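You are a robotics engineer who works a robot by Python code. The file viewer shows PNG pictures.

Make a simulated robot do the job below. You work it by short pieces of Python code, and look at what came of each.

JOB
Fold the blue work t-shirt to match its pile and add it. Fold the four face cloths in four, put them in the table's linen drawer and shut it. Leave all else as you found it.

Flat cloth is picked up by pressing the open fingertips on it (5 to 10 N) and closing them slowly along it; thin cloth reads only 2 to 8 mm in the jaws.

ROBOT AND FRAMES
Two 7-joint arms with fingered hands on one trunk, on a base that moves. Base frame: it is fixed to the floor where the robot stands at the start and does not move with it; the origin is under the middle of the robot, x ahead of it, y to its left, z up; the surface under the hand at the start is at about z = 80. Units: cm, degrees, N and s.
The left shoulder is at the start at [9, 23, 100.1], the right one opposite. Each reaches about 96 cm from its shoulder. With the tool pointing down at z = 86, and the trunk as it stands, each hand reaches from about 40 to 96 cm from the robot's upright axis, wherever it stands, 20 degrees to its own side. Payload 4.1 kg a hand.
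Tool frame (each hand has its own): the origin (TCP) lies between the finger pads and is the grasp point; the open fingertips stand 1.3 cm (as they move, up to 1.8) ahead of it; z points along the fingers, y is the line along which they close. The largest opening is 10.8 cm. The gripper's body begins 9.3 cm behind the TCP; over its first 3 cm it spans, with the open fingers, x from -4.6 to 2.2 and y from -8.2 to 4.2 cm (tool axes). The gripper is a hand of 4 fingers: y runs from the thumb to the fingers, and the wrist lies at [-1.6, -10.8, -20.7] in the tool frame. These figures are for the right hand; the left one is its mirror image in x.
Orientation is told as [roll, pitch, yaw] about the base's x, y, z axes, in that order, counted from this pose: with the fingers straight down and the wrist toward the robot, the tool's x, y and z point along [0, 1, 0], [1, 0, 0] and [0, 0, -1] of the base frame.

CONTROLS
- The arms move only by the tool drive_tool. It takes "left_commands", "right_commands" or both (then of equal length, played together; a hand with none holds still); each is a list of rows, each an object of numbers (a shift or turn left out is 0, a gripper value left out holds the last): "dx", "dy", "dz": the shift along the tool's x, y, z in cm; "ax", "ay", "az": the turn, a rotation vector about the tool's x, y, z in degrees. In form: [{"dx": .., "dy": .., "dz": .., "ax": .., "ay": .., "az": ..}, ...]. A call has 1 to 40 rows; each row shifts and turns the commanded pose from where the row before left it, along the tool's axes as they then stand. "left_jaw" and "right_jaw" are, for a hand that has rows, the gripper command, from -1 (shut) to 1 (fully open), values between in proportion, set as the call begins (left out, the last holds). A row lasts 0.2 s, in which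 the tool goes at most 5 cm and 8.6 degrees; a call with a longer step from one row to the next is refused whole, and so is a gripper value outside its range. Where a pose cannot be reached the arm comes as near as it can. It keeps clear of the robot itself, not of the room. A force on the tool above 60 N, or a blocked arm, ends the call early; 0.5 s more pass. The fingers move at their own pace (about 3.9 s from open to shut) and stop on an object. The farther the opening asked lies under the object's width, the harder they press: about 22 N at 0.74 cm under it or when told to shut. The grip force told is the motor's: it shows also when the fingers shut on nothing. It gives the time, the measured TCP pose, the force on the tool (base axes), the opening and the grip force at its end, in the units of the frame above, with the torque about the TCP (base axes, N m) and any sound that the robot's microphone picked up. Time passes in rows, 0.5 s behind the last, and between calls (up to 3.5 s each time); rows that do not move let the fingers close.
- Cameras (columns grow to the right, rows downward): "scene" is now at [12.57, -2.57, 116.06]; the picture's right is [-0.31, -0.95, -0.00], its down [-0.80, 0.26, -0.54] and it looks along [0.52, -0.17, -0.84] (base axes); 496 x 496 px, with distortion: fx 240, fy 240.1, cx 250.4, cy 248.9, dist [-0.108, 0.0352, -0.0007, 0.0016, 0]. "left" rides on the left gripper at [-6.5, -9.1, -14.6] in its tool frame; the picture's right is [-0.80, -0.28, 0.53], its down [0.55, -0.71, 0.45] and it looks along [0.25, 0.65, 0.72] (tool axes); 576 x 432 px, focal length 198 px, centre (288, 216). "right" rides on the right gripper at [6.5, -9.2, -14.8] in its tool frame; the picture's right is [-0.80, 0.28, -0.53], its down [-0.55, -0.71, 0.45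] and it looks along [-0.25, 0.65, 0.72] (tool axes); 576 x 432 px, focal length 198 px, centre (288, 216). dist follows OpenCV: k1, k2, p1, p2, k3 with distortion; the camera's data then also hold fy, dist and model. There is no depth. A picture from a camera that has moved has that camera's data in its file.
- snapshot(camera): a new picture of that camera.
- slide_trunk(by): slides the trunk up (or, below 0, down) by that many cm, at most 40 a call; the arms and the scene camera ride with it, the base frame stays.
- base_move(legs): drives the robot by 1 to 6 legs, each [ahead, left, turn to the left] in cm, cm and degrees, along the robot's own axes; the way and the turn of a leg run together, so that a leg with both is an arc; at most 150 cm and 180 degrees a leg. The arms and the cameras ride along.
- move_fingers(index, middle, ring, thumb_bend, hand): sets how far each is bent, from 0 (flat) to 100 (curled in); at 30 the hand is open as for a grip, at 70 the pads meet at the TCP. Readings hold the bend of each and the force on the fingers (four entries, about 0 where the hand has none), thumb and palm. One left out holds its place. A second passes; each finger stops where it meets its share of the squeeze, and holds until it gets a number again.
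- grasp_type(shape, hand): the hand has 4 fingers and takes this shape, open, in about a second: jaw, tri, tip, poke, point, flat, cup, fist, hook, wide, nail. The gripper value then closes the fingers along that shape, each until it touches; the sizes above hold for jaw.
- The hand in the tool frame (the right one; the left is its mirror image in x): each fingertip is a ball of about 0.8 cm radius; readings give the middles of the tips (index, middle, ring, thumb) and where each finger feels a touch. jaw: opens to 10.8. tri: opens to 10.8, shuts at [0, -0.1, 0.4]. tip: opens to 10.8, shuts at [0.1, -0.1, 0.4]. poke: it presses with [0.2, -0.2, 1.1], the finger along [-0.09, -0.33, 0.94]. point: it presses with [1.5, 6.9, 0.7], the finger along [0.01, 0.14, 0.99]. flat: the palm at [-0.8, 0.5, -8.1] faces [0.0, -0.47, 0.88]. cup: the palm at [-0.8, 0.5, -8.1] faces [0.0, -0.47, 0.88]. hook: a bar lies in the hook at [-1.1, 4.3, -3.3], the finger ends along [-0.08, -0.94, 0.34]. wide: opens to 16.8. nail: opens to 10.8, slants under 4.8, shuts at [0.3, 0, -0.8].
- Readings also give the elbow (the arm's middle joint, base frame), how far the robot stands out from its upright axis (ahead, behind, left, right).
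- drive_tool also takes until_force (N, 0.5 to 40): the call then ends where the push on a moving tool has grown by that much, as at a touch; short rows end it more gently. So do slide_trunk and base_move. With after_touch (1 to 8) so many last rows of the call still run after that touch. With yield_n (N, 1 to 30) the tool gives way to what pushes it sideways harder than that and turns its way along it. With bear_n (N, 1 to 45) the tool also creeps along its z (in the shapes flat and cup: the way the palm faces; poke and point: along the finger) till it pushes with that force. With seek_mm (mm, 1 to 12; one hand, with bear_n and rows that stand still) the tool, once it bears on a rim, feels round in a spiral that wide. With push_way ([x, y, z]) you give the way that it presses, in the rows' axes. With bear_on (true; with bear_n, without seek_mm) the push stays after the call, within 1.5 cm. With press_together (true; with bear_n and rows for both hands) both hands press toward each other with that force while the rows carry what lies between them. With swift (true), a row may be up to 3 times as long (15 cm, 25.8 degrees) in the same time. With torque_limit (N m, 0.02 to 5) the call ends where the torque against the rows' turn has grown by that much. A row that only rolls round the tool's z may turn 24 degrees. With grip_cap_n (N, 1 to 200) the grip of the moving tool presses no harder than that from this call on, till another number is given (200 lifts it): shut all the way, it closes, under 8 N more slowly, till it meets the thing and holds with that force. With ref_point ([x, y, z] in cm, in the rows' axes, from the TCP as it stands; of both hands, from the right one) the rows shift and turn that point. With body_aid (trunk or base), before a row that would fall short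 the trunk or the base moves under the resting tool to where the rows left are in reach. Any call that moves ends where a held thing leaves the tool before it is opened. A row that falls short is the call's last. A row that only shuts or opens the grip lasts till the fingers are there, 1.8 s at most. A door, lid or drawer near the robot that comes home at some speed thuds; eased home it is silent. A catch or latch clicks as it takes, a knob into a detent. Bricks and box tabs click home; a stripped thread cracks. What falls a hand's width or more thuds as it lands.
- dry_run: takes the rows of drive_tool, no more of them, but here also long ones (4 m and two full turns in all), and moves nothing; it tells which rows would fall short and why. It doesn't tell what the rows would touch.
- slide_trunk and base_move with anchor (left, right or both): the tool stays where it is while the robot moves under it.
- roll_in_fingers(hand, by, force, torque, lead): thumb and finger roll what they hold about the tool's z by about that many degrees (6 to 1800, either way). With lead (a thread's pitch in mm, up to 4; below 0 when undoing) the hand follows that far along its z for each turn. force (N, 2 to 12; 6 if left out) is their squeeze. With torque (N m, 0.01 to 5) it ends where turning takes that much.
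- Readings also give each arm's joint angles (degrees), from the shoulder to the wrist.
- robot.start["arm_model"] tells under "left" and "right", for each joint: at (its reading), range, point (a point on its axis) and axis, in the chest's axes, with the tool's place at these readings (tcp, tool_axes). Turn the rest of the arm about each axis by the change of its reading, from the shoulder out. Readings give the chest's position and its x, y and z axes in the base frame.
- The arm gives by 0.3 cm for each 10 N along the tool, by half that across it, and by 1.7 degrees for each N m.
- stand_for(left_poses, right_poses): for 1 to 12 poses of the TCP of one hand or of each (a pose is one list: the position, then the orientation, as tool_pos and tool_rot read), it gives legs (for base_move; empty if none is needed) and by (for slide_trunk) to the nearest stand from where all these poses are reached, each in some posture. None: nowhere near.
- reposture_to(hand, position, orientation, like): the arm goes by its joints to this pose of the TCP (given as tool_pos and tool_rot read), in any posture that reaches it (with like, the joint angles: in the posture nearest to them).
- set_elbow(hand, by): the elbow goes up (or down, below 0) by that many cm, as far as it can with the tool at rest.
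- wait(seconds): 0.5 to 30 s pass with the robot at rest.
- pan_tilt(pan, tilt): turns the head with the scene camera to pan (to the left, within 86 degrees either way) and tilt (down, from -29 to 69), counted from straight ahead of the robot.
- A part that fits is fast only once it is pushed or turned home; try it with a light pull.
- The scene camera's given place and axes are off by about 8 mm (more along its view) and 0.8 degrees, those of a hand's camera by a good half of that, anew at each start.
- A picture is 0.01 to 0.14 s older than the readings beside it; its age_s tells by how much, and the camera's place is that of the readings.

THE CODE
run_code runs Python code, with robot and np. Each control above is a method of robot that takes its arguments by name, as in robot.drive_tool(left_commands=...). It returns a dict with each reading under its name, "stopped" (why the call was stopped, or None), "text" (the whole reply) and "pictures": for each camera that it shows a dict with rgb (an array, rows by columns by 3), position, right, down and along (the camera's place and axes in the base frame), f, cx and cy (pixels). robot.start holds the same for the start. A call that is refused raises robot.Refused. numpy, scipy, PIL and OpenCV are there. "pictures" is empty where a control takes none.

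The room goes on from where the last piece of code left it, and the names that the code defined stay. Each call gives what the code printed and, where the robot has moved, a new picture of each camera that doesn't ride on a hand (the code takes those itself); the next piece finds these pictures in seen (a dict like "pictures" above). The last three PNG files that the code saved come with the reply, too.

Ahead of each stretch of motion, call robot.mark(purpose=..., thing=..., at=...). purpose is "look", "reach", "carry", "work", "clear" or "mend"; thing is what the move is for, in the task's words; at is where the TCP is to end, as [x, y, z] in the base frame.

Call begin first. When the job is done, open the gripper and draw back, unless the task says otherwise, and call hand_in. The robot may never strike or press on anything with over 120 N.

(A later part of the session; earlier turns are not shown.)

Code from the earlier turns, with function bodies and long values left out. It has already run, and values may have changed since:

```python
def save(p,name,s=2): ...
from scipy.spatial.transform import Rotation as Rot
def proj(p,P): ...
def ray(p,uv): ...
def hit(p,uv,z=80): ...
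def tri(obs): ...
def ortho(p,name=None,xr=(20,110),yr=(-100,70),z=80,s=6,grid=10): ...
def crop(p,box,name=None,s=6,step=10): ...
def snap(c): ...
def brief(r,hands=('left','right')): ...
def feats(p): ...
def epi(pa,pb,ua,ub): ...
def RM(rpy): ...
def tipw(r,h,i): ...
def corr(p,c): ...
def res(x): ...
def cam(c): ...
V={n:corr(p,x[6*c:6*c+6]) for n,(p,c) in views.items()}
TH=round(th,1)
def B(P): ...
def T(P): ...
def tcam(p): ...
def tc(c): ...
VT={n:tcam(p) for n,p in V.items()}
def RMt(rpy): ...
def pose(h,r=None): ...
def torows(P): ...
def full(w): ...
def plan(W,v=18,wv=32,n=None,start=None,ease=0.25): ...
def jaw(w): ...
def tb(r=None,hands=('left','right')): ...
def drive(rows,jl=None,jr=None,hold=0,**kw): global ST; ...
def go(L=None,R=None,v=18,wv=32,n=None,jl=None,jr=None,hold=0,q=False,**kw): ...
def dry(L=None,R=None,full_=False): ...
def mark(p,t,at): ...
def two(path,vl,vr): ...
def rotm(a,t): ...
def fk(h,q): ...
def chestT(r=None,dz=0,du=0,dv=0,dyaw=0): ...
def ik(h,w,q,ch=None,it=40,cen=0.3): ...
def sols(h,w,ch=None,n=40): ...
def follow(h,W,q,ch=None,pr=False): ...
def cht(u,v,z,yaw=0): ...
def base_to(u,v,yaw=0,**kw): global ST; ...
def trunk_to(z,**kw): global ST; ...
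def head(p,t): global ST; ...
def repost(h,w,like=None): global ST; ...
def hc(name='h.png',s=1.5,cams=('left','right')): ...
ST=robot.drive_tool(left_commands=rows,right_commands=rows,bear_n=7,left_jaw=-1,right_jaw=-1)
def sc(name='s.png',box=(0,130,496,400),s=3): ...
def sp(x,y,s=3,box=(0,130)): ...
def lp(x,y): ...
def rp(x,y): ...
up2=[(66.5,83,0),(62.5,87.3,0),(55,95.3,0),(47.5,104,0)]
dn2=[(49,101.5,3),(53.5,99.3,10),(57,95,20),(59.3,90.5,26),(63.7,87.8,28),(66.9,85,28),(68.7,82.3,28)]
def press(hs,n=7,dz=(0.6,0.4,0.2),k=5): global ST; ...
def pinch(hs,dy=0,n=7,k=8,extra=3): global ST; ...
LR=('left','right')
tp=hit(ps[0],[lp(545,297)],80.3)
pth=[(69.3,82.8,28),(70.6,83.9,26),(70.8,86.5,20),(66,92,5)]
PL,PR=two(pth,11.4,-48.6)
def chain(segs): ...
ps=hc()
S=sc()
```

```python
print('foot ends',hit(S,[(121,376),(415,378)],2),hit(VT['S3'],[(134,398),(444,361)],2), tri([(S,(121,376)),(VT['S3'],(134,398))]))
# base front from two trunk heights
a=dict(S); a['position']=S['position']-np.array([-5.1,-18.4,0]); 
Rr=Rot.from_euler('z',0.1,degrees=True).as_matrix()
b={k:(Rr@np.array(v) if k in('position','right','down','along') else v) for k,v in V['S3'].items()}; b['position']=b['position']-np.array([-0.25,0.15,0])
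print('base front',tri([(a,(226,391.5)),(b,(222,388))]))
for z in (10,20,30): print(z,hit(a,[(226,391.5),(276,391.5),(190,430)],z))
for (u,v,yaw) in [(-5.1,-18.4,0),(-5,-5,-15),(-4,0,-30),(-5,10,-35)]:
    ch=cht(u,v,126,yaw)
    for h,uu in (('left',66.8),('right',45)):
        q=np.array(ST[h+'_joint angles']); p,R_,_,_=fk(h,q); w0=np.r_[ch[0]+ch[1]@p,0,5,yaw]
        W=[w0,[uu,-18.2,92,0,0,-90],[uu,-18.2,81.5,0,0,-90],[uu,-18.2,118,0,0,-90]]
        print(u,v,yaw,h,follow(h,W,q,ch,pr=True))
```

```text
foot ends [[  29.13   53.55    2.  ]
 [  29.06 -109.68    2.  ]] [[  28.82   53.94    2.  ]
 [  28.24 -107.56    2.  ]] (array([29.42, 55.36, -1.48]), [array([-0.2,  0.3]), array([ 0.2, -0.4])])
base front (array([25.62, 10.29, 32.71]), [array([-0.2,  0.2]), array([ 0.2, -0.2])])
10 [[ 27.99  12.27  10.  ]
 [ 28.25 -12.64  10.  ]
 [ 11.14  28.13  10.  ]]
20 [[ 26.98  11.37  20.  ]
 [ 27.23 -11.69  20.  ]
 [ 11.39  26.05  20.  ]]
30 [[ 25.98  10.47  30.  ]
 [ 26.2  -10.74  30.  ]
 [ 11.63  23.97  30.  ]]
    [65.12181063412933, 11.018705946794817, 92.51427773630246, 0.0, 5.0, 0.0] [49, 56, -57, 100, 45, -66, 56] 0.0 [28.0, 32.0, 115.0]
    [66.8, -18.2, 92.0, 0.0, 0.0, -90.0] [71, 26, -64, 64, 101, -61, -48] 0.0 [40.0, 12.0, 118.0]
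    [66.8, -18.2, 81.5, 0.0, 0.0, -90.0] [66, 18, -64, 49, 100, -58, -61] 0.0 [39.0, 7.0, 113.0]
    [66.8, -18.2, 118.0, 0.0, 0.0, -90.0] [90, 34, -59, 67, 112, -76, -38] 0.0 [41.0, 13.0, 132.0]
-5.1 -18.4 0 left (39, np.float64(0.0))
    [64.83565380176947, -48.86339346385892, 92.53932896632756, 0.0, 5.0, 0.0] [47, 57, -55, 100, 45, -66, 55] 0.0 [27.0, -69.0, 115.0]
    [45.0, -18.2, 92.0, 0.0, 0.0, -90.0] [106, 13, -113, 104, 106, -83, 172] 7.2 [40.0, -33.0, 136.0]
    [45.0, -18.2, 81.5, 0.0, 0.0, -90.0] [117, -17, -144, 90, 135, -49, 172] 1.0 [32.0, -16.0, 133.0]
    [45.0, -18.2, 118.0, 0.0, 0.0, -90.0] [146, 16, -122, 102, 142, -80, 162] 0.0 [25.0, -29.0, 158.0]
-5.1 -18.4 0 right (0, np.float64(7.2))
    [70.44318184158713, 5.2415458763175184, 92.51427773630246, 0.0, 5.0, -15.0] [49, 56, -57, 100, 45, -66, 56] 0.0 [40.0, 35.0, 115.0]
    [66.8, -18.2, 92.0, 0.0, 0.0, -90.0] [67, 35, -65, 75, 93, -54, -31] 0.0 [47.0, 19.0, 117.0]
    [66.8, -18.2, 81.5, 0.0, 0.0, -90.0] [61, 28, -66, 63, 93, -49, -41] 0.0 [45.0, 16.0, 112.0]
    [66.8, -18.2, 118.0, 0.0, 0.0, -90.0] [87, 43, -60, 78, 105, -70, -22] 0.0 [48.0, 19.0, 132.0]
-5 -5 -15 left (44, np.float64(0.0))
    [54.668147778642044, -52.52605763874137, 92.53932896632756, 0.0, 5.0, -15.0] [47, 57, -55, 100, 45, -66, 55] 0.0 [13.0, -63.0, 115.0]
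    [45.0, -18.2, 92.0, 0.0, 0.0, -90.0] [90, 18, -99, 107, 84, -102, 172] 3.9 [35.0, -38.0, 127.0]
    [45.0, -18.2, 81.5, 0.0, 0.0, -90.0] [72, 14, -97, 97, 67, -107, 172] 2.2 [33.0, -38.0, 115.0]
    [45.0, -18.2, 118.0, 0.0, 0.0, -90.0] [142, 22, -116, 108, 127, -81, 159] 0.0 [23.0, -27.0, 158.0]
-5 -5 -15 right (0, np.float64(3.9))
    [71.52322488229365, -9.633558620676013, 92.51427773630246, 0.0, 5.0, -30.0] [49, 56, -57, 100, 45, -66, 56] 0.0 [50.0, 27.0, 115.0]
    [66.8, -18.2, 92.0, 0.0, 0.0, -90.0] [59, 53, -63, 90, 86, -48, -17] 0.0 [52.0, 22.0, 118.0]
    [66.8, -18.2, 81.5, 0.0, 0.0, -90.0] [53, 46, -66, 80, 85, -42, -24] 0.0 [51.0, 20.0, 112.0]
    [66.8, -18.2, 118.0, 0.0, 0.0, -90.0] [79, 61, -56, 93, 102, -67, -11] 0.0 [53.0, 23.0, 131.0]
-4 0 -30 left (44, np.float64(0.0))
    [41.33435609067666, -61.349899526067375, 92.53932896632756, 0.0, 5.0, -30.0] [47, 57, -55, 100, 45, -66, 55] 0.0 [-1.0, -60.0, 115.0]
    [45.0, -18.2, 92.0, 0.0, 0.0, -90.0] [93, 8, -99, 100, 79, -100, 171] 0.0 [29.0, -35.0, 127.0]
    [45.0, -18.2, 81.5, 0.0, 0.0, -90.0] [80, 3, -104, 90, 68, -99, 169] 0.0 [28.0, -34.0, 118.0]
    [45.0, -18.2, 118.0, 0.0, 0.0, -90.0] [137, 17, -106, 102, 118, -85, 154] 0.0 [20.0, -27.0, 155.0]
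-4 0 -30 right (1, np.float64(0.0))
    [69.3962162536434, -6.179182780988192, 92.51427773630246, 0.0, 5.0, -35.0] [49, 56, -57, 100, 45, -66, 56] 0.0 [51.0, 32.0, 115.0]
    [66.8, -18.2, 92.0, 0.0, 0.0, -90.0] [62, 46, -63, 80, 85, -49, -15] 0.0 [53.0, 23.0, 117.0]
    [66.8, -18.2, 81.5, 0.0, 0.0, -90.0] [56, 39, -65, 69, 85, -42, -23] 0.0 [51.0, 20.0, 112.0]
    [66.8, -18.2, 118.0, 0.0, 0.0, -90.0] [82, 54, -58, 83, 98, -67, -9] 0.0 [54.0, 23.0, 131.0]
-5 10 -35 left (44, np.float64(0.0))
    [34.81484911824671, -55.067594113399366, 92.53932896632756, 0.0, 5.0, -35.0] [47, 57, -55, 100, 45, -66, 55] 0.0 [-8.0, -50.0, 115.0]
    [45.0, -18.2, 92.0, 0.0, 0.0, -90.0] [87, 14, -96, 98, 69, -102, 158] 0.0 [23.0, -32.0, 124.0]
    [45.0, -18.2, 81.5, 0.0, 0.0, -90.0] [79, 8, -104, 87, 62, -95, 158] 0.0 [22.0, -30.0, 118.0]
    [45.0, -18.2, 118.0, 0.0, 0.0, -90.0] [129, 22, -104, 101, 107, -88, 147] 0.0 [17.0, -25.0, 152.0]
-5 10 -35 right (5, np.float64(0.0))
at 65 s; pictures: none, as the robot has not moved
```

```python
def rel(w,b):
    # pose w (table frame) seen from a stand b=(u,v,z,yaw); chest then at the origin
    w=full(w).copy(); Rb=Rot.from_euler('z',b[3],degrees=True).as_matrix()
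    w[:3]=Rb.T@(w[:3]-np.array(b[:3])); w[5]-=b[3]; return w
CH0=cht(0,0,0)
for b1,b2,tilt in [((-5.1,-18.4,126,0),(-5,35,126,0),25),((-5,-5,126,-15),(-5,35,126,0),25),((-4,0,126,-30),(-5,35,126,0),25),((-5,0,126,0),(-5,35,126,0),25),((-8,10,126,-45),(-5,35,126,0),25)]:
    for h,uu,vv in (('right',45,26.4),):
        W=[rel([uu,-18.2,92,0,0,-90],b1),rel([uu,-18.2,81.5,0,0,-90],b1),rel([uu,-18.2,119,0,0,-90],b1),rel([45,vv,119,0,10,-15],b2),rel([30,vv,118,0,tilt,0],b2),rel([47,vv,103,0,tilt,0],b2),rel([64.5,vv,85,0,tilt,0],b2)]
        for q,mg,el in sols(h,W[0],CH0,n=40):
            a=follow(h,W,q,CH0)
            if a[1]<3: print(b1,h,np.round(q).astype(int),round(mg),np.round(el),a)
```

```text
(-5.1, -18.4, 126, 0) right [ 102   12 -114   80  -76   87  -10] 28 [ 46. -15.   7.] (15, np.float64(0.0))
(-5, -5, 126, -15) right [ 102   13 -113   83  -85   86  -19] 29 [ 46. -15.   8.] (15, np.float64(0.0))
(-4, 0, 126, -30) right [ 104    4 -109   76  -90   86  -30] 27 [45. -9.  7.] (15, np.float64(0.0))
(-5, 0, 126, 0) right [  94   39 -112  101  -93   89  -11] 26 [ 46. -33.   7.] (15, np.float64(0.0))
(-8, 10, 126, -45) right [  99   -5 -101   54 -101   87  -54] 18 [43. -5.  2.] (11, np.float64(0.0))
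at 65 s; pictures: none, as the robot has not moved
```

```python
b1=(-5.1,-18.4,126,0); b2=(-5,35,126,0); tilt=25
for h,uu,vv,q in (('right',45,26.4,[102,12,-114,80,-76,87,-10]),('left',66.8,48.2,[71,26,-64,64,101,-61,-48])):
    W=[rel([uu,-18.2,92,0,0,-90],b1),rel([uu,-18.2,81.5,0,0,-90],b1),rel([uu,-18.2,119,0,0,-90],b1),rel([45,vv,119,0,10,-15],b2),rel([30,vv,118,0,tilt,0],b2),rel([47,vv,103,0,tilt,0],b2),rel([64.5,vv,85,0,tilt,0],b2)]
    print(h,follow(h,[np.round(w,1) for w in W],q,CH0,pr=True))
def jpath(h,q):
    q0=np.array(ST[h+'_joint angles']); ch=chestT()
    for f in np.linspace(0,1,9):
        p,R,a,pts=fk(h,q0*(1-f)+np.array(q)*f); print('  tcp',np.round(ch[0]+ch[1]@p),'wrist',np.round(ch[0]+ch[1]@pts[5]),'elb',np.round(ch[0]+ch[1]@pts[3]))
q,err,mg,el=ik('right',[45,-18.2,95,0,0,-90],[95,25,-100,85,-76,87,-10],cen=0.05); print(np.round(q),err,mg,el); jpath('right',q)
print(robot.stand_for(left_poses=[list(B([66.8,-18.2,81.5]))+[0,0,-90+TH]],right_poses=[list(B([45,-18.2,81.5]))+[0,0,-90+TH]])['text'])
```

```text
[50.1, 0.2, -34.0, 0.0, 0.0, -90.0] [102, 12, -114, 80, -76, 87, -10] 0.0 [46.0, -15.0, 7.0]
    [50.1, 0.2, -44.5, 0.0, 0.0, -90.0] [90, 6, -115, 70, -85, 86, -10] 0.0 [46.0, -14.0, -2.0]
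    [50.1, 0.2, -7.0, 0.0, 0.0, -90.0] [131, 25, -114, 85, -56, 98, -25] 0.0 [38.0, -18.0, 27.0]
    [50.0, -8.6, -7.0, 0.0, 10.0, -15.0] [122, 57, -100, 113, -86, 74, -86] 0.0 [35.0, -39.0, 25.0]
    [35.0, -8.6, -8.0, 0.0, 25.0, 0.0] [119, 62, -92, 129, -73, 74, -92] 0.0 [34.0, -42.0, 24.0]
    [52.0, -8.6, -23.0, 0.0, 25.0, 0.0] [99, 51, -98, 103, -89, 65, -108] 0.0 [42.0, -40.0, 13.0]
    [69.5, -8.6, -41.0, 0.0, 25.0, 0.0] [78, 30, -95, 52, -88, 57, -140] 0.0 [46.0, -31.0, -4.0]
right (15, np.float64(0.0))
    [71.9, 0.2, -34.0, 0.0, 0.0, -90.0] [71, 26, -65, 64, 101, -61, -48] 0.0 [45.0, 30.0, -8.0]
    [71.9, 0.2, -44.5, 0.0, 0.0, -90.0] [66, 18, -65, 49, 101, -58, -61] 0.0 [44.0, 26.0, -13.0]
    [71.9, 0.2, -7.0, 0.0, 0.0, -90.0] [91, 34, -59, 67, 112, -76, -38] 0.0 [46.0, 31.0, 7.0]
    [50.0, 13.2, -7.0, 0.0, 10.0, -15.0] [101, 71, -78, 139, 84, -75, 78] 0.0 [33.0, 49.0, 16.0]
    [35.0, 13.2, -8.0, 0.0, 25.0, 0.0] [111, 73, -76, 144, 108, -79, 103] 9.5 [31.0, 49.0, 20.0]
    [52.0, 13.2, -23.0, 0.0, 25.0, 0.0] [91, 60, -92, 129, 78, -71, 90] 0.0 [39.0, 46.0, 10.0]
    [69.5, 13.2, -41.0, 0.0, 25.0, 0.0] [76, 37, -95, 80, 75, -58, 65] 0.0 [45.0, 36.0, -4.0]
left (0, np.float64(9.5))
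[ 103.   15. -110.   84.  -77.   91.   -8.] 3.896221865816385e-14 23.60845133678788 [ 42.29440782 -34.7433007  134.46044624]
  tcp [ 66. -48.  92.] wrist [ 57. -50. 114.] elb [ 28. -69. 114.]
  tcp [ 73. -37.  99.] wrist [ 58. -43. 116.] elb [ 32. -65. 115.]
  tcp [ 74. -24. 106.] wrist [ 58. -36. 118.] elb [ 36. -62. 117.]
  tcp [ 69. -10. 111.] wrist [ 56. -29. 119.] elb [ 39. -57. 119.]
  tcp [ 59.  -1. 111.] wrist [ 54. -22. 120.] elb [ 41. -53. 121.]
  tcp [ 48.   3. 107.] wrist [ 51. -16. 120.] elb [ 42. -49. 124.]
  tcp [ 41.  -0. 100.] wrist [ 47. -12. 119.] elb [ 43. -44. 128.]
  tcp [40. -9. 95.] wrist [ 45.  -9. 117.] elb [ 43. -39. 131.]
  tcp [ 45. -18.  95.] wrist [ 43.  -7. 116.] elb [ 42. -35. 134.]
legs: [[15.0, 0.0, 0.0]]
by: 0.0
at 65 s; pictures: scene
```

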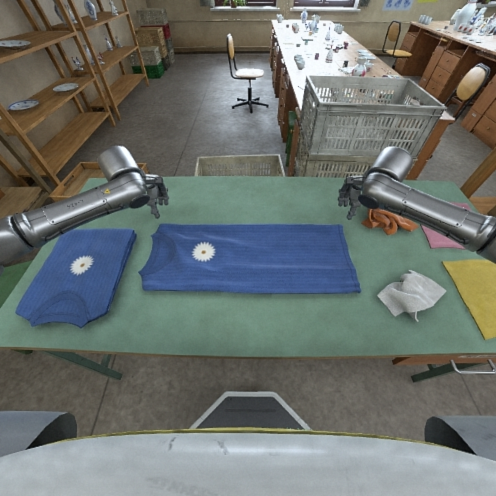

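```python
for b1,b2 in [((-5,-5,118,-15),(-9,35,118,0)),((-3,-3,118,-20),(-9,37,115,0)),((-2,-10,118,-10),(-10,37,115,0)),((-2,-10,118,-10),(-10,28,115,0))]:
  for h,uu,vv,q in (('right',45,26.4,[102,12,-114,80,-76,87,-10]),('left',66.8,48.2,[71,26,-64,64,101,-61,-48])):
    W=[rel([uu,-18.2,92,0,0,-90],b1),rel([uu,-18.2,81.5,0,0,-90],b1),rel([uu,-18.2,119,0,0,-90],b1),rel([45,vv,119,0,10,-15],b2),rel([30,vv,118,0,tilt,0],b2),rel([47,vv,103,0,tilt,0],b2),rel([64.5,vv,85,0,tilt,0],b2),rel([67,vv,89,0,20,0],b2)]
    print(b1,b2,h,follow(h,[np.round(w,1) for w in W],q,CH0,pr=(b1[0]==-3)))
```

```text
(-5, -5, 118, -15) (-9, 35, 118, 0) right (16, np.float64(0.0))
(-5, -5, 118, -15) (-9, 35, 118, 0) left (4, np.float64(0.0))
    [50.3, 2.1, -26.0, 0.0, 0.0, -70.0] [113, 15, -111, 89, -79, 87, -23] 0.0 [44.0, -15.0, 15.0]
    [50.3, 2.1, -36.5, 0.0, 0.0, -70.0] [102, 9, -114, 83, -87, 83, -20] 0.0 [46.0, -13.0, 6.0]
    [50.3, 2.1, 1.0, 0.0, 0.0, -70.0] [139, 27, -112, 84, -60, 98, -46] 0.0 [34.0, -18.0, 32.0]
    [54.0, -10.6, 4.0, 0.0, 10.0, -15.0] [128, 60, -98, 99, -76, 81, -104] 0.0 [32.0, -40.0, 28.0]
    [39.0, -10.6, 3.0, 0.0, 25.0, 0.0] [126, 68, -91, 115, -62, 84, -110] 0.0 [30.0, -44.0, 27.0]
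    [56.0, -10.6, -12.0, 0.0, 25.0, 0.0] [107, 56, -97, 95, -77, 72, -122] 0.0 [39.0, -41.0, 18.0]
    [73.5, -10.6, -30.0, 0.0, 25.0, 0.0] [86, 33, -94, 48, -80, 64, -148] 0.0 [46.0, -31.0, 2.0]
    [76.0, -10.6, -26.0, 0.0, 20.0, 0.0] [89, 34, -93, 48, -83, 64, -148] 0.0 [46.0, -31.0, 4.0]
(-3, -3, 118, -20) (-9, 37, 115, 0) right (17, np.float64(0.0))
    [70.8, 9.6, -26.0, 0.0, 0.0, -70.0] [71, 46, -66, 89, 94, -54, -18] 0.0 [42.0, 42.0, -3.0]
    [70.8, 9.6, -36.5, 0.0, 0.0, -70.0] [64, 41, -69, 83, 90, -47, -23] 0.0 [42.0, 41.0, -9.0]
    [70.8, 9.6, 1.0, 0.0, 0.0, -70.0] [94, 50, -59, 81, 110, -74, -16] 0.0 [42.0, 40.0, 11.0]
    [54.0, 11.2, 4.0, 0.0, 10.0, -15.0] [112, 66, -75, 122, 99, -80, 68] 0.0 [34.0, 46.0, 22.0]
    [39.0, 11.2, 3.0, 0.0, 25.0, 0.0] [124, 70, -76, 135, 122, -85, 91] 0.0 [29.0, 46.0, 26.0]
    [56.0, 11.2, -12.0, 0.0, 25.0, 0.0] [106, 58, -91, 118, 96, -73, 81] 0.0 [39.0, 43.0, 17.0]
    [73.5, 11.2, -30.0, 0.0, 25.0, 0.0] [87, 36, -95, 75, 88, -63, 58] 0.0 [46.0, 33.0, 3.0]
    [76.0, 11.2, -26.0, 0.0, 20.0, 0.0] [90, 37, -93, 74, 86, -63, 59] 0.0 [46.0, 33.0, 5.0]
(-3, -3, 118, -20) (-9, 37, 115, 0) left (9, np.float64(0.0))
(-2, -10, 118, -10) (-10, 37, 115, 0) right (15, np.float64(0.0))
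(-2, -10, 118, -10) (-10, 37, 115, 0) left (10, np.float64(0.0))
(-2, -10, 118, -10) (-10, 28, 115, 0) right (15, np.float64(0.0))
(-2, -10, 118, -10) (-10, 28, 115, 0) left (7, np.float64(0.0))
at 65 s; pictures: none, as the robot has not moved
```

```python
mark('reach','blue work t-shirt',[45,-18.2,103])
base_to(-3,-8,-15); tb()
q,err,mg,el=ik('right',[45,-18.2,103,0,0,-90],[105,25,-100,85,-76,87,-20],cen=0.05); print(np.round(q),err,mg,el); jpath('right',q)
try:
    repost('right',[45,-18.2,103,0,0,-90],q); tb()
except robot.Refused as e: print('refused',e)
```

```text
leg [  0.7  10.6 -15.2] base(table) [-2.7 -8.4] -14.7 None
t 66.3 stopped: None base [-1.84, -8.65, -8.6] chest 126.08
  left [73.1, 1.8, 92.2, 0.1, 4.8, -15.2] F [0.3, 0.3, -1.4] open 5.02 grip 0.1 ff [0.0, 0.0, 0.0, 0.0, 0.0, 0.1] q [48, 56, -56, 100, 44, -66, 56] elb [42.0, 32.0, 114.0]
  right [57.5, -56.1, 92.0, 0.5, 5.3, -15.0] F [-0.4, -0.2, 0.1] open 5.04 grip 0.1 ff [0.0, 0.0, 0.0, 0.0, 0.1, 0.0] q [47, 57, -54, 100, 45, -66, 55] elb [16.0, -66.0, 114.0]
[ 114.   16. -108.   90.  -75.   91.  -18.] 4.592183676235019e-14 23.846380881011456 [ 36.36467599 -34.14213416 142.05439228]
  tcp [ 57. -56.  92.] wrist [ 48. -55. 114.] elb [ 16. -66. 114.]
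  tcp [ 68. -46. 101.] wrist [ 51. -48. 117.] elb [ 21. -64. 116.]
  tcp [ 72. -33. 110.] wrist [ 53. -40. 121.] elb [ 26. -61. 118.]
  tcp [ 70. -18. 117.] wrist [ 53. -33. 124.] elb [ 30. -57. 121.]
  tcp [ 62.  -5. 118.] wrist [ 52. -25. 126.] elb [ 33. -53. 125.]
  tcp [ 52.   1. 114.] wrist [ 49. -19. 126.] elb [ 35. -49. 129.]
  tcp [ 44.   0. 107.] wrist [ 47. -13. 126.] elb [ 37. -44. 134.]
  tcp [ 42.  -8. 102.] wrist [ 45. -10. 125.] elb [ 37. -39. 138.]
  tcp [ 45. -18. 103.] wrist [ 43.  -7. 124.] elb [ 36. -34. 142.]
t 70.5 stopped: None base [-1.83, -8.62, -8.6] chest 126.0
  left [73.2, 2.1, 92.0, -0.1, 4.8, -15.2] F [0.7, 0.1, -0.7] open 5.02 grip 0.1 ff [0.1, 0.0, 0.0, 0.0, 0.0, 0.0] q [48, 56, -56, 100, 44, -66, 56] elb [42.0, 32.0, 114.0]
  right [45.0, -18.2, 103.0, 0.1, 0.0, -90.1] F [-1.1, -0.3, 0.5] open 5.04 grip 0.1 ff [0.0, 0.0, 0.0, 0.1, 0.0, 0.0] q [114, 17, -107, 91, -76, 92, -17] elb [36.0, -35.0, 142.0]
at 70 s; pictures: scene
```

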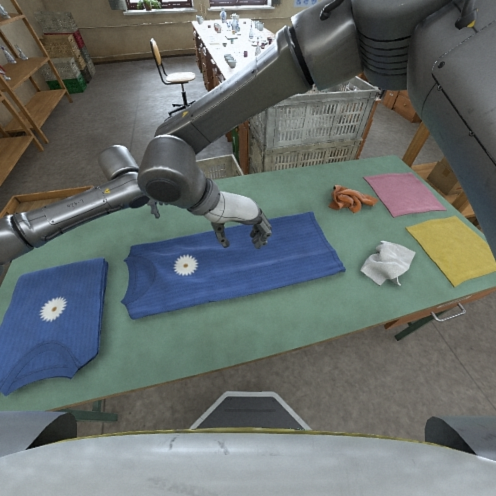

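```python
r=dry(L=[[66.8,-18.2,101,0,0,-90]])
if 'every row' in r['text']:
    mark('reach','blue work t-shirt',[66.8,-18.2,91])
    go(L=[[66.8,-18.2,101,0,-1.5,-90]],wv=38,q=True)
    trunk_to(116); tb()
    dry(L=[[66.8,-18.2,82,0,0,-90],[66.8,-18.2,119,0,0,-90],[58,-8,119,0,10,-45],[52,3,119,0,20,-15]],R=[[45,-18.2,82,0,0,-90],[45,-18.2,119,0,0,-90],[43,-23.4,119,0,10,-45],[46.3,-18,119,0,20,-15]])
    ps=hc();S=sc()
```

```text
every row is in reach
left fingertips at the last pose, as now bent (base frame): [[67.8, -14.5, 100.6], [69.7, -14.3, 100.6], [71.5, -14.1, 101.0], [68.3, -7.8, 100.7]]
t 75.7 stopped: None base [-1.83, -8.62, -8.6] chest 116.12
  left [66.7, -18.4, 91.2, -0.2, -1.2, -90.0] F [0.9, -0.5, -0.8] open 5.02 grip 0.0 ff [0.1, 0.1, 0.0, 0.0, 0.0, 0.0] q [66, 44, -56, 92, 91, -61, -21] elb [49.0, 21.0, 110.0]
  right [44.9, -18.1, 93.1, 0.1, 0.0, -90.1] F [0.6, -0.6, 0.0] open 5.04 grip 0.1 ff [0.0, 0.0, 0.0, 0.0, 0.1, 0.0] q [114, 16, -107, 91, -76, 92, -17] elb [36.0, -34.0, 132.0]
every row is in reach
left fingertips at the last pose, as now bent (base frame): [[54.1, 7.2, 117.2], [54.4, 9.1, 117.2], [54.8, 10.9, 117.6], [48.2, 9.4, 119.5]]
right fingertips at the last pose, as now bent (base frame): [[51.1, -12.6, 117.4], [50.8, -14.4, 117.4], [50.7, -16.3, 117.8], [44.9, -12.8, 119.8]]
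at 76 s; pictures: scene, h.png, s.png
```

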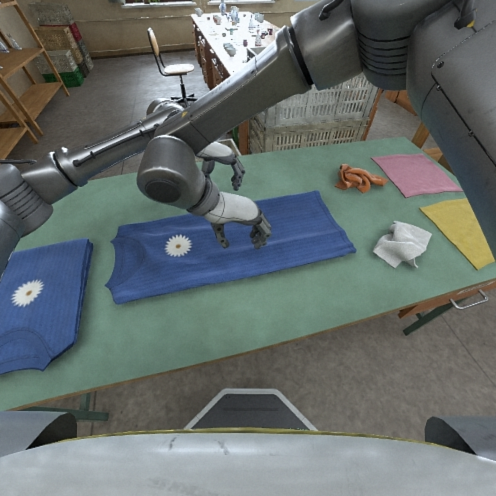

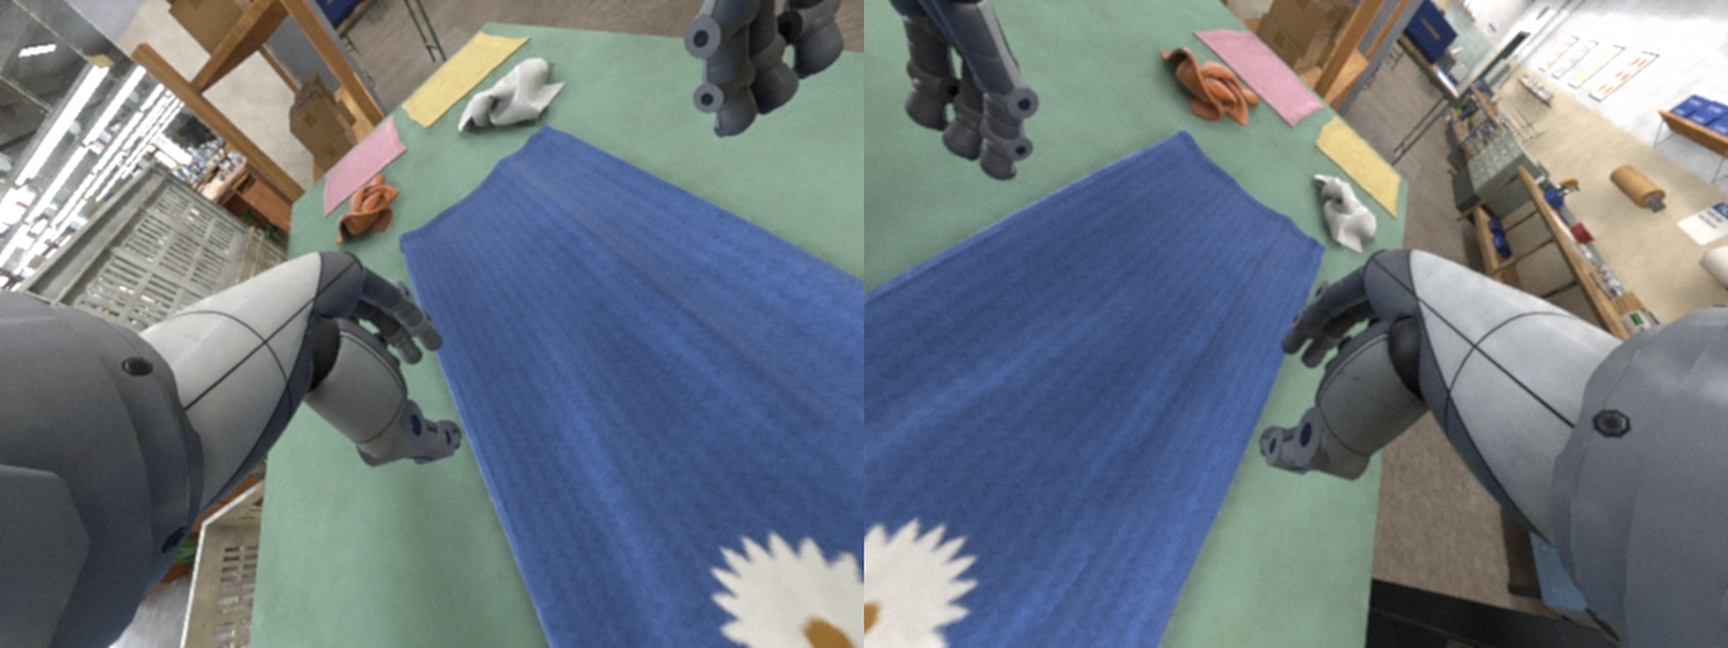

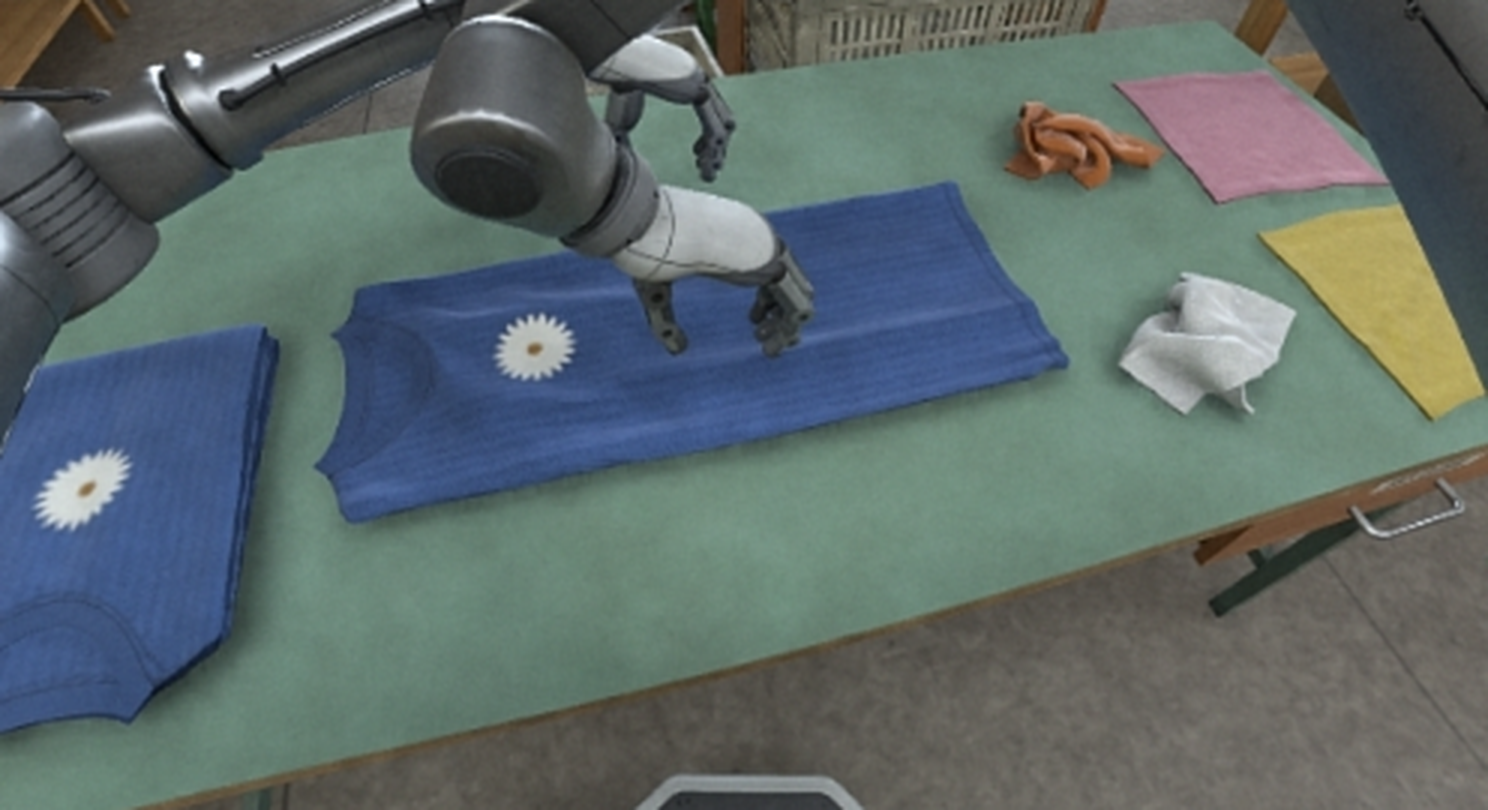

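```python
mark('reach','blue work t-shirt',[66.3,-18.2,81.7])
go(L=[[66.3,-18.2,83.1,0,-1.5,-90]],R=[[45.5,-18.2,83.1,0,-1.5,-90]],v=12,jl=6,jr=6,q=True)
press(LR,n=8,k=6); tb()
mark('work','blue work t-shirt',[66.3,-18.2,81.7])
pinch(LR,n=8,extra=5); tb()
print(ST['left_fingertips'],ST['right_fingertips'])
ps=hc();S=sc()
```

```text
t 79.6 stopped: None base [-1.83, -8.62, -8.6] chest 116.13
  left [66.4, -18.3, 81.6, 0.7, -1.5, -90.1] F [0.1, -1.0, 8.8] open 6.11 grip 0.1 ff [0.1, 0.1, 0.0, 0.0, 0.0, 0.0] q [59, 40, -59, 88, 85, -55, -26] elb [47.0, 21.0, 104.0]
  right [45.5, -18.3, 81.6, -0.1, -1.2, -89.6] F [-0.2, -1.4, 8.3] open 6.1 grip 0.1 ff [0.0, 0.0, 0.0, 0.0, 0.0, 0.1] q [104, 8, -113, 84, -83, 87, -15] elb [38.0, -32.0, 124.0]
  ! left joints allow a turn about the tool's z of: [70.0, -20.0]
  ! right joints allow a turn about the tool's z of: [20.0, -230.0]
t 85.7 stopped: None base [-1.83, -8.62, -8.6] chest 116.12
  left [66.3, -18.3, 81.7, 0.5, -1.8, -90.1] F [-0.4, -1.4, 8.1] open 0.0 grip 21.7 ff [0.1, 0.0, 0.0, 0.0, 0.1, 0.1] q [59, 40, -59, 88, 86, -55, -26] elb [47.0, 21.0, 104.0]
  right [45.5, -18.2, 81.7, -0.1, -1.3, -89.7] F [1.3, 0.1, 8.1] open 0.0 grip 22.3 ff [0.0, 0.0, 0.0, 0.0, 0.1, 0.0] q [104, 8, -113, 83, -83, 87, -15] elb [38.0, -32.0, 124.0]
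  ! left joints allow a turn about the tool's z of: [70.0, -20.0]
  ! right joints allow a turn about the tool's z of: [20.0, -230.0]
[[-0.88, 0.19, 0.43], [1.41, 0.19, 0.51], [2.78, -0.02, -0.02], [-0.07, -1.64, 0.43]] [[0.91, 0.04, 0.41], [-1.14, 0.16, 0.5], [-2.77, 0.13, 0.14], [-0.04, -1.65, 0.45]]
at 86 s; pictures: scene, h.png, s.png
```

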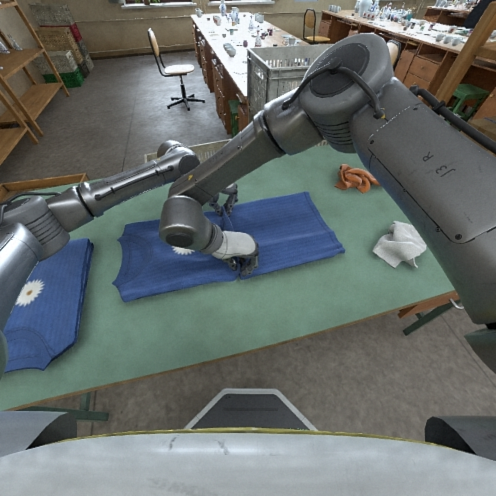

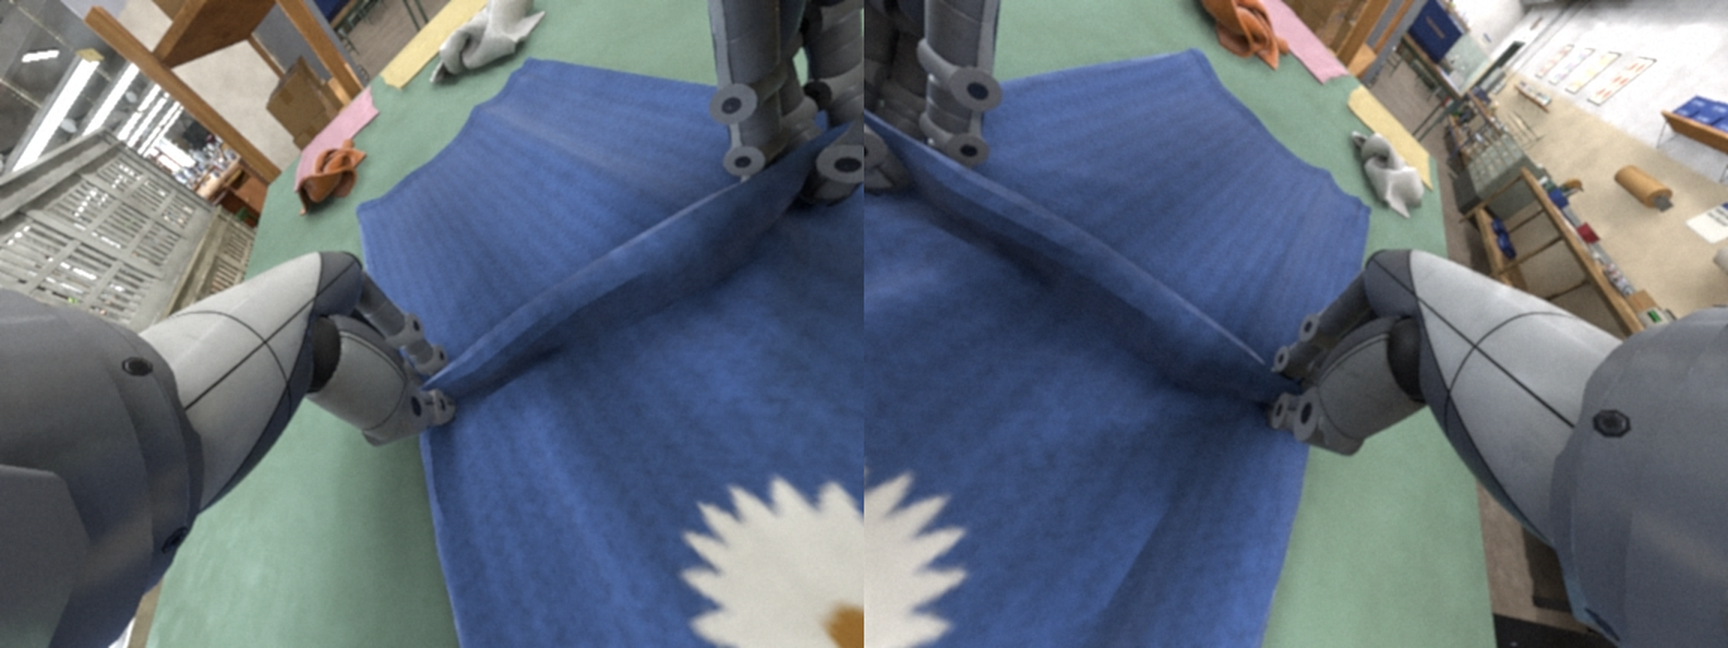

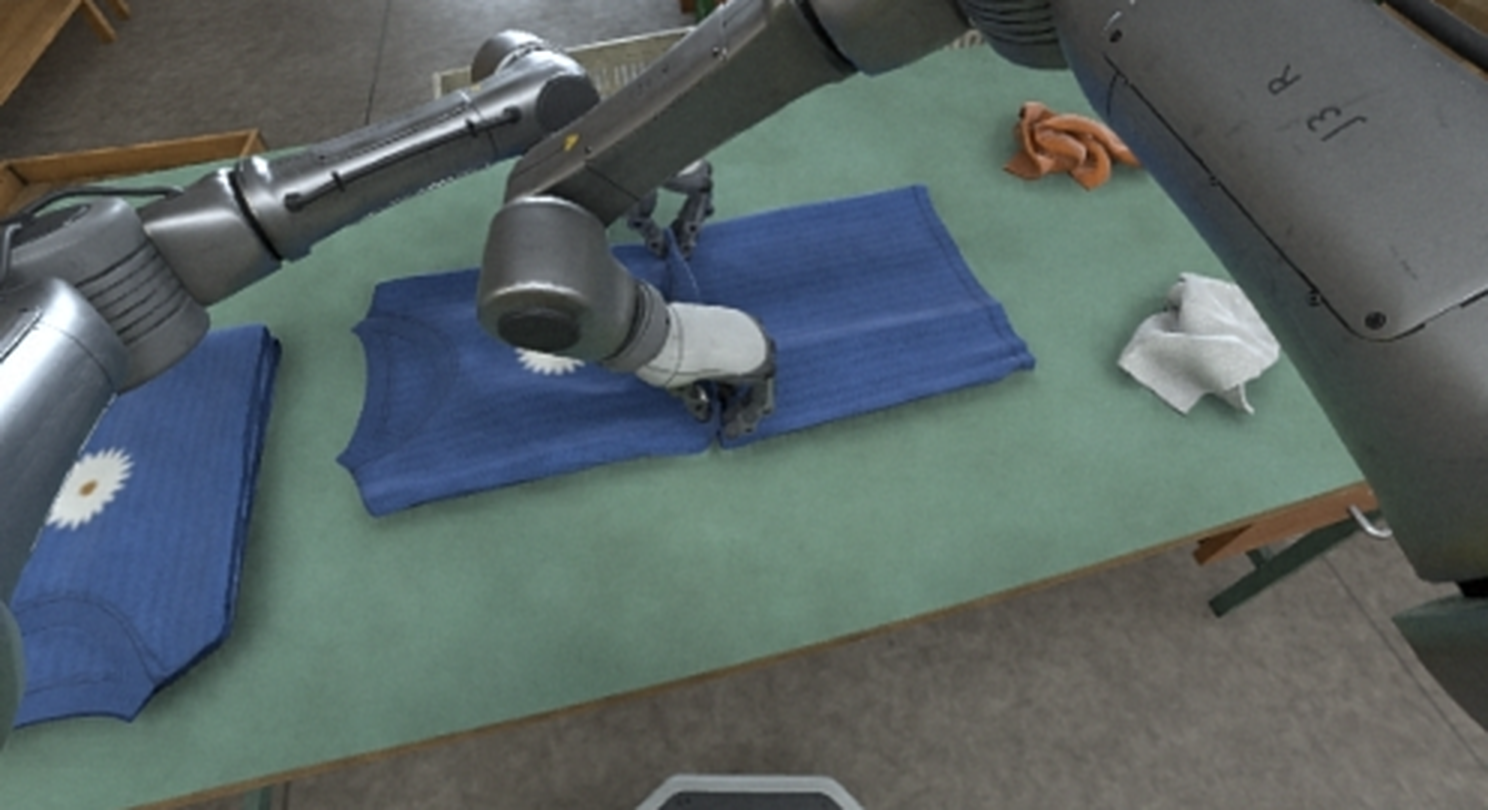

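```python
mark('work','blue work t-shirt',[66.4,-18.2,118.5])
go(L=[[66.3,-18.2,85,0,0,-90],[66.4,-18.2,100,0,0,-90],[66.4,-18.2,118.5,0,0,-90]],R=[[45.5,-18.2,85,0,0,-90],[45.4,-18.2,100,0,0,-90],[45.4,-18.2,118.5,0,0,-90]],v=10)
ps=hc();S=sc(box=(0,30,496,400),s=2.5)
```

```text
t 90.4 stopped: None base [-1.83, -8.62, -8.6] chest 116.01
  left [66.6, -18.2, 118.1, -0.2, 0.0, -90.2] F [-0.5, -1.3, -2.0] open 0.0 grip 21.5 ff [0.0, 0.0, 0.0, 0.1, 0.0, 0.0] q [89, 46, -47, 82, 105, -83, -16] elb [50.0, 18.0, 124.0]
  right [45.5, -18.1, 118.1, 0.0, -0.2, -90.3] F [-0.6, -1.1, 0.2] open 0.0 grip 22.6 ff [0.0, 0.0, 0.0, 0.0, 0.0, 0.0] q [141, 26, -111, 83, -56, 102, -41] elb [25.0, -33.0, 148.0]
  ! left joints allow a turn about the tool's z of: [50.0, -20.0]
  ! right joints allow a turn about the tool's z of: [230.0, -140.0]
at 91 s; pictures: scene, h.png, s.png
```

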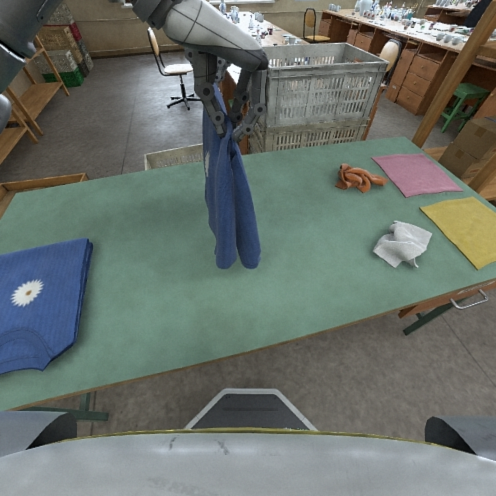

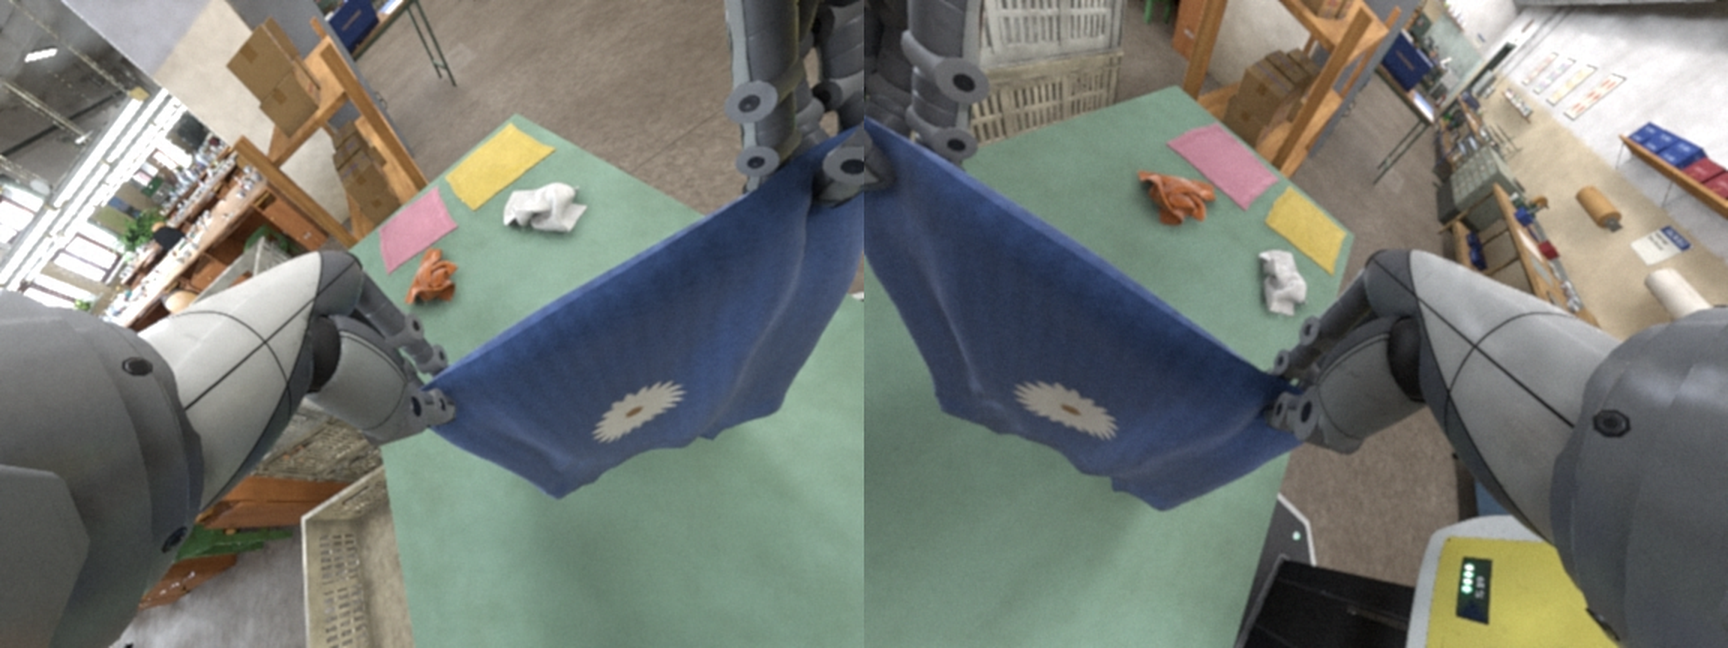

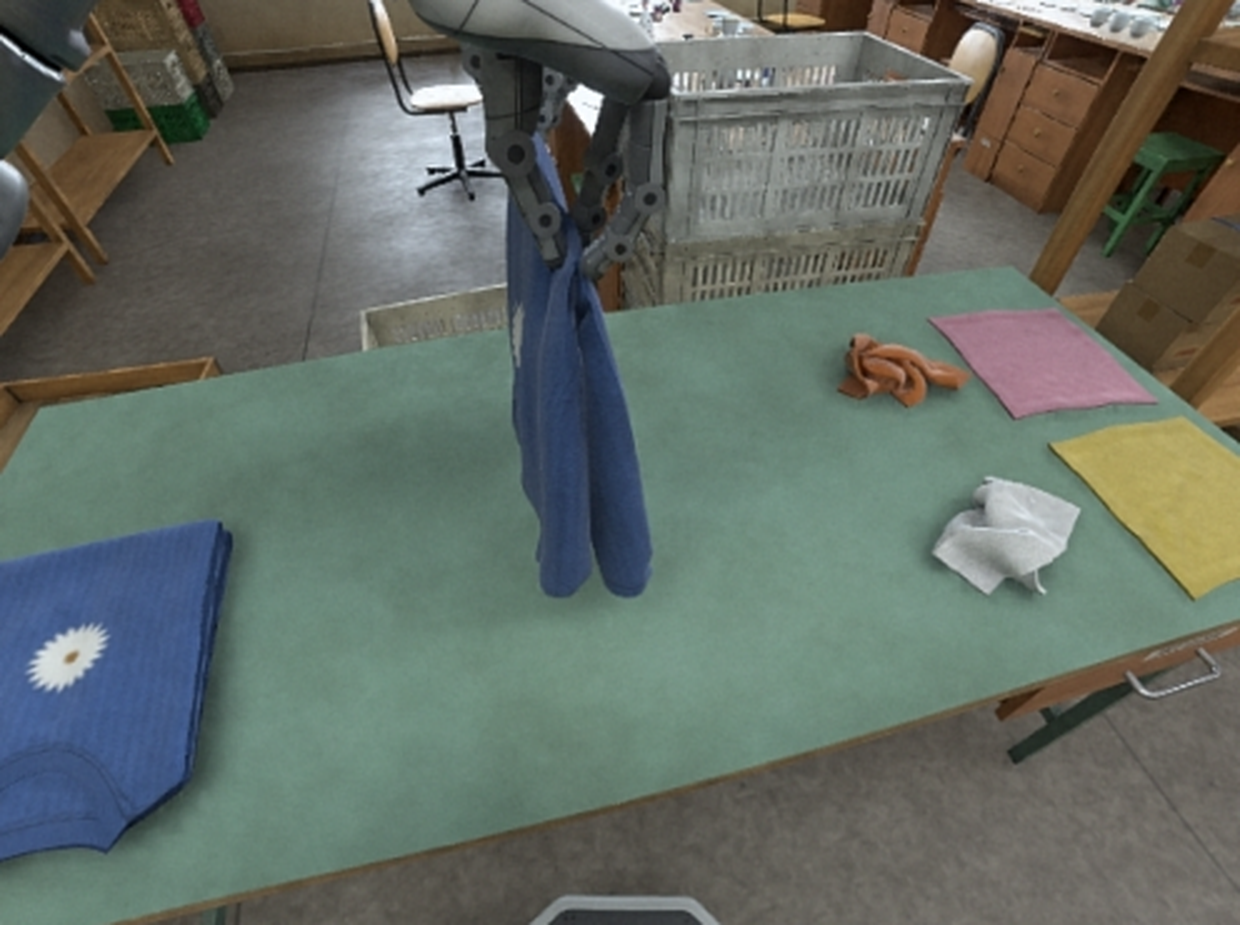

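```python
def pair(cs,half):
    L=[];R=[]
    for (u,v,z,pitch,yaw) in cs:
        a=np.radians(yaw); d=np.array([-np.sin(a),np.cos(a)])*half
        L.append([u+d[0],v+d[1],z,0,pitch,yaw]); R.append([u-d[0],v-d[1],z,0,pitch,yaw])
    return L,R
cs=[(56-19.5*f**1.4,-18.2-0.4*f,118.3+2*min(1,2*f),25*f,-90+75.3*f) for f in np.linspace(0,1,9)[1:]]
PL,PR=pair(cs,10.5)
r=dry(PL,PR)
if 'every row' in r['text']:
    mark('carry','blue work t-shirt',[30.5,47.8,120])
    go(L=PL,R=PR,v=10,wv=22)
    S=sc(box=(0,30,496,430),s=2.5)
```

```text
every row is in reach
left fingertips at the last pose, as now bent (base frame): [[39.7, -5.3, 119.9], [39.9, -3.0, 119.9], [40.2, -1.7, 120.4], [38.1, -4.2, 120.7]]
right fingertips at the last pose, as now bent (base frame): [[36.7, -24.0, 120.0], [36.5, -26.1, 119.7], [36.3, -27.8, 120.5], [35.0, -24.8, 120.7]]
t 96.6 stopped: None base [-1.83, -8.62, -8.6] chest 116.01
  left [39.1, -8.6, 120.4, 0.2, 25.2, -14.3] F [1.8, -0.7, -1.1] open 0.0 grip 22.1 ff [0.1, 0.1, 0.0, 0.0, 0.0, 0.0] q [109, 64, -56, 132, 121, -98, 97] elb [42.0, 27.0, 137.0]
  right [33.8, -28.8, 120.4, -0.2, 25.3, -14.8] F [0.2, 0.5, -1.4] open 0.0 grip 21.8 ff [0.0, 0.1, 0.1, 0.0, 0.0, 0.0] q [128, 67, -91, 112, -61, 85, -112] elb [15.0, -59.0, 143.0]
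  ! left joints allow a turn about the tool's z of: [160.0, -60.0]
  ! right joints allow a turn about the tool's z of: [120.0, -60.0]
at 97 s; pictures: scene, s.png
```

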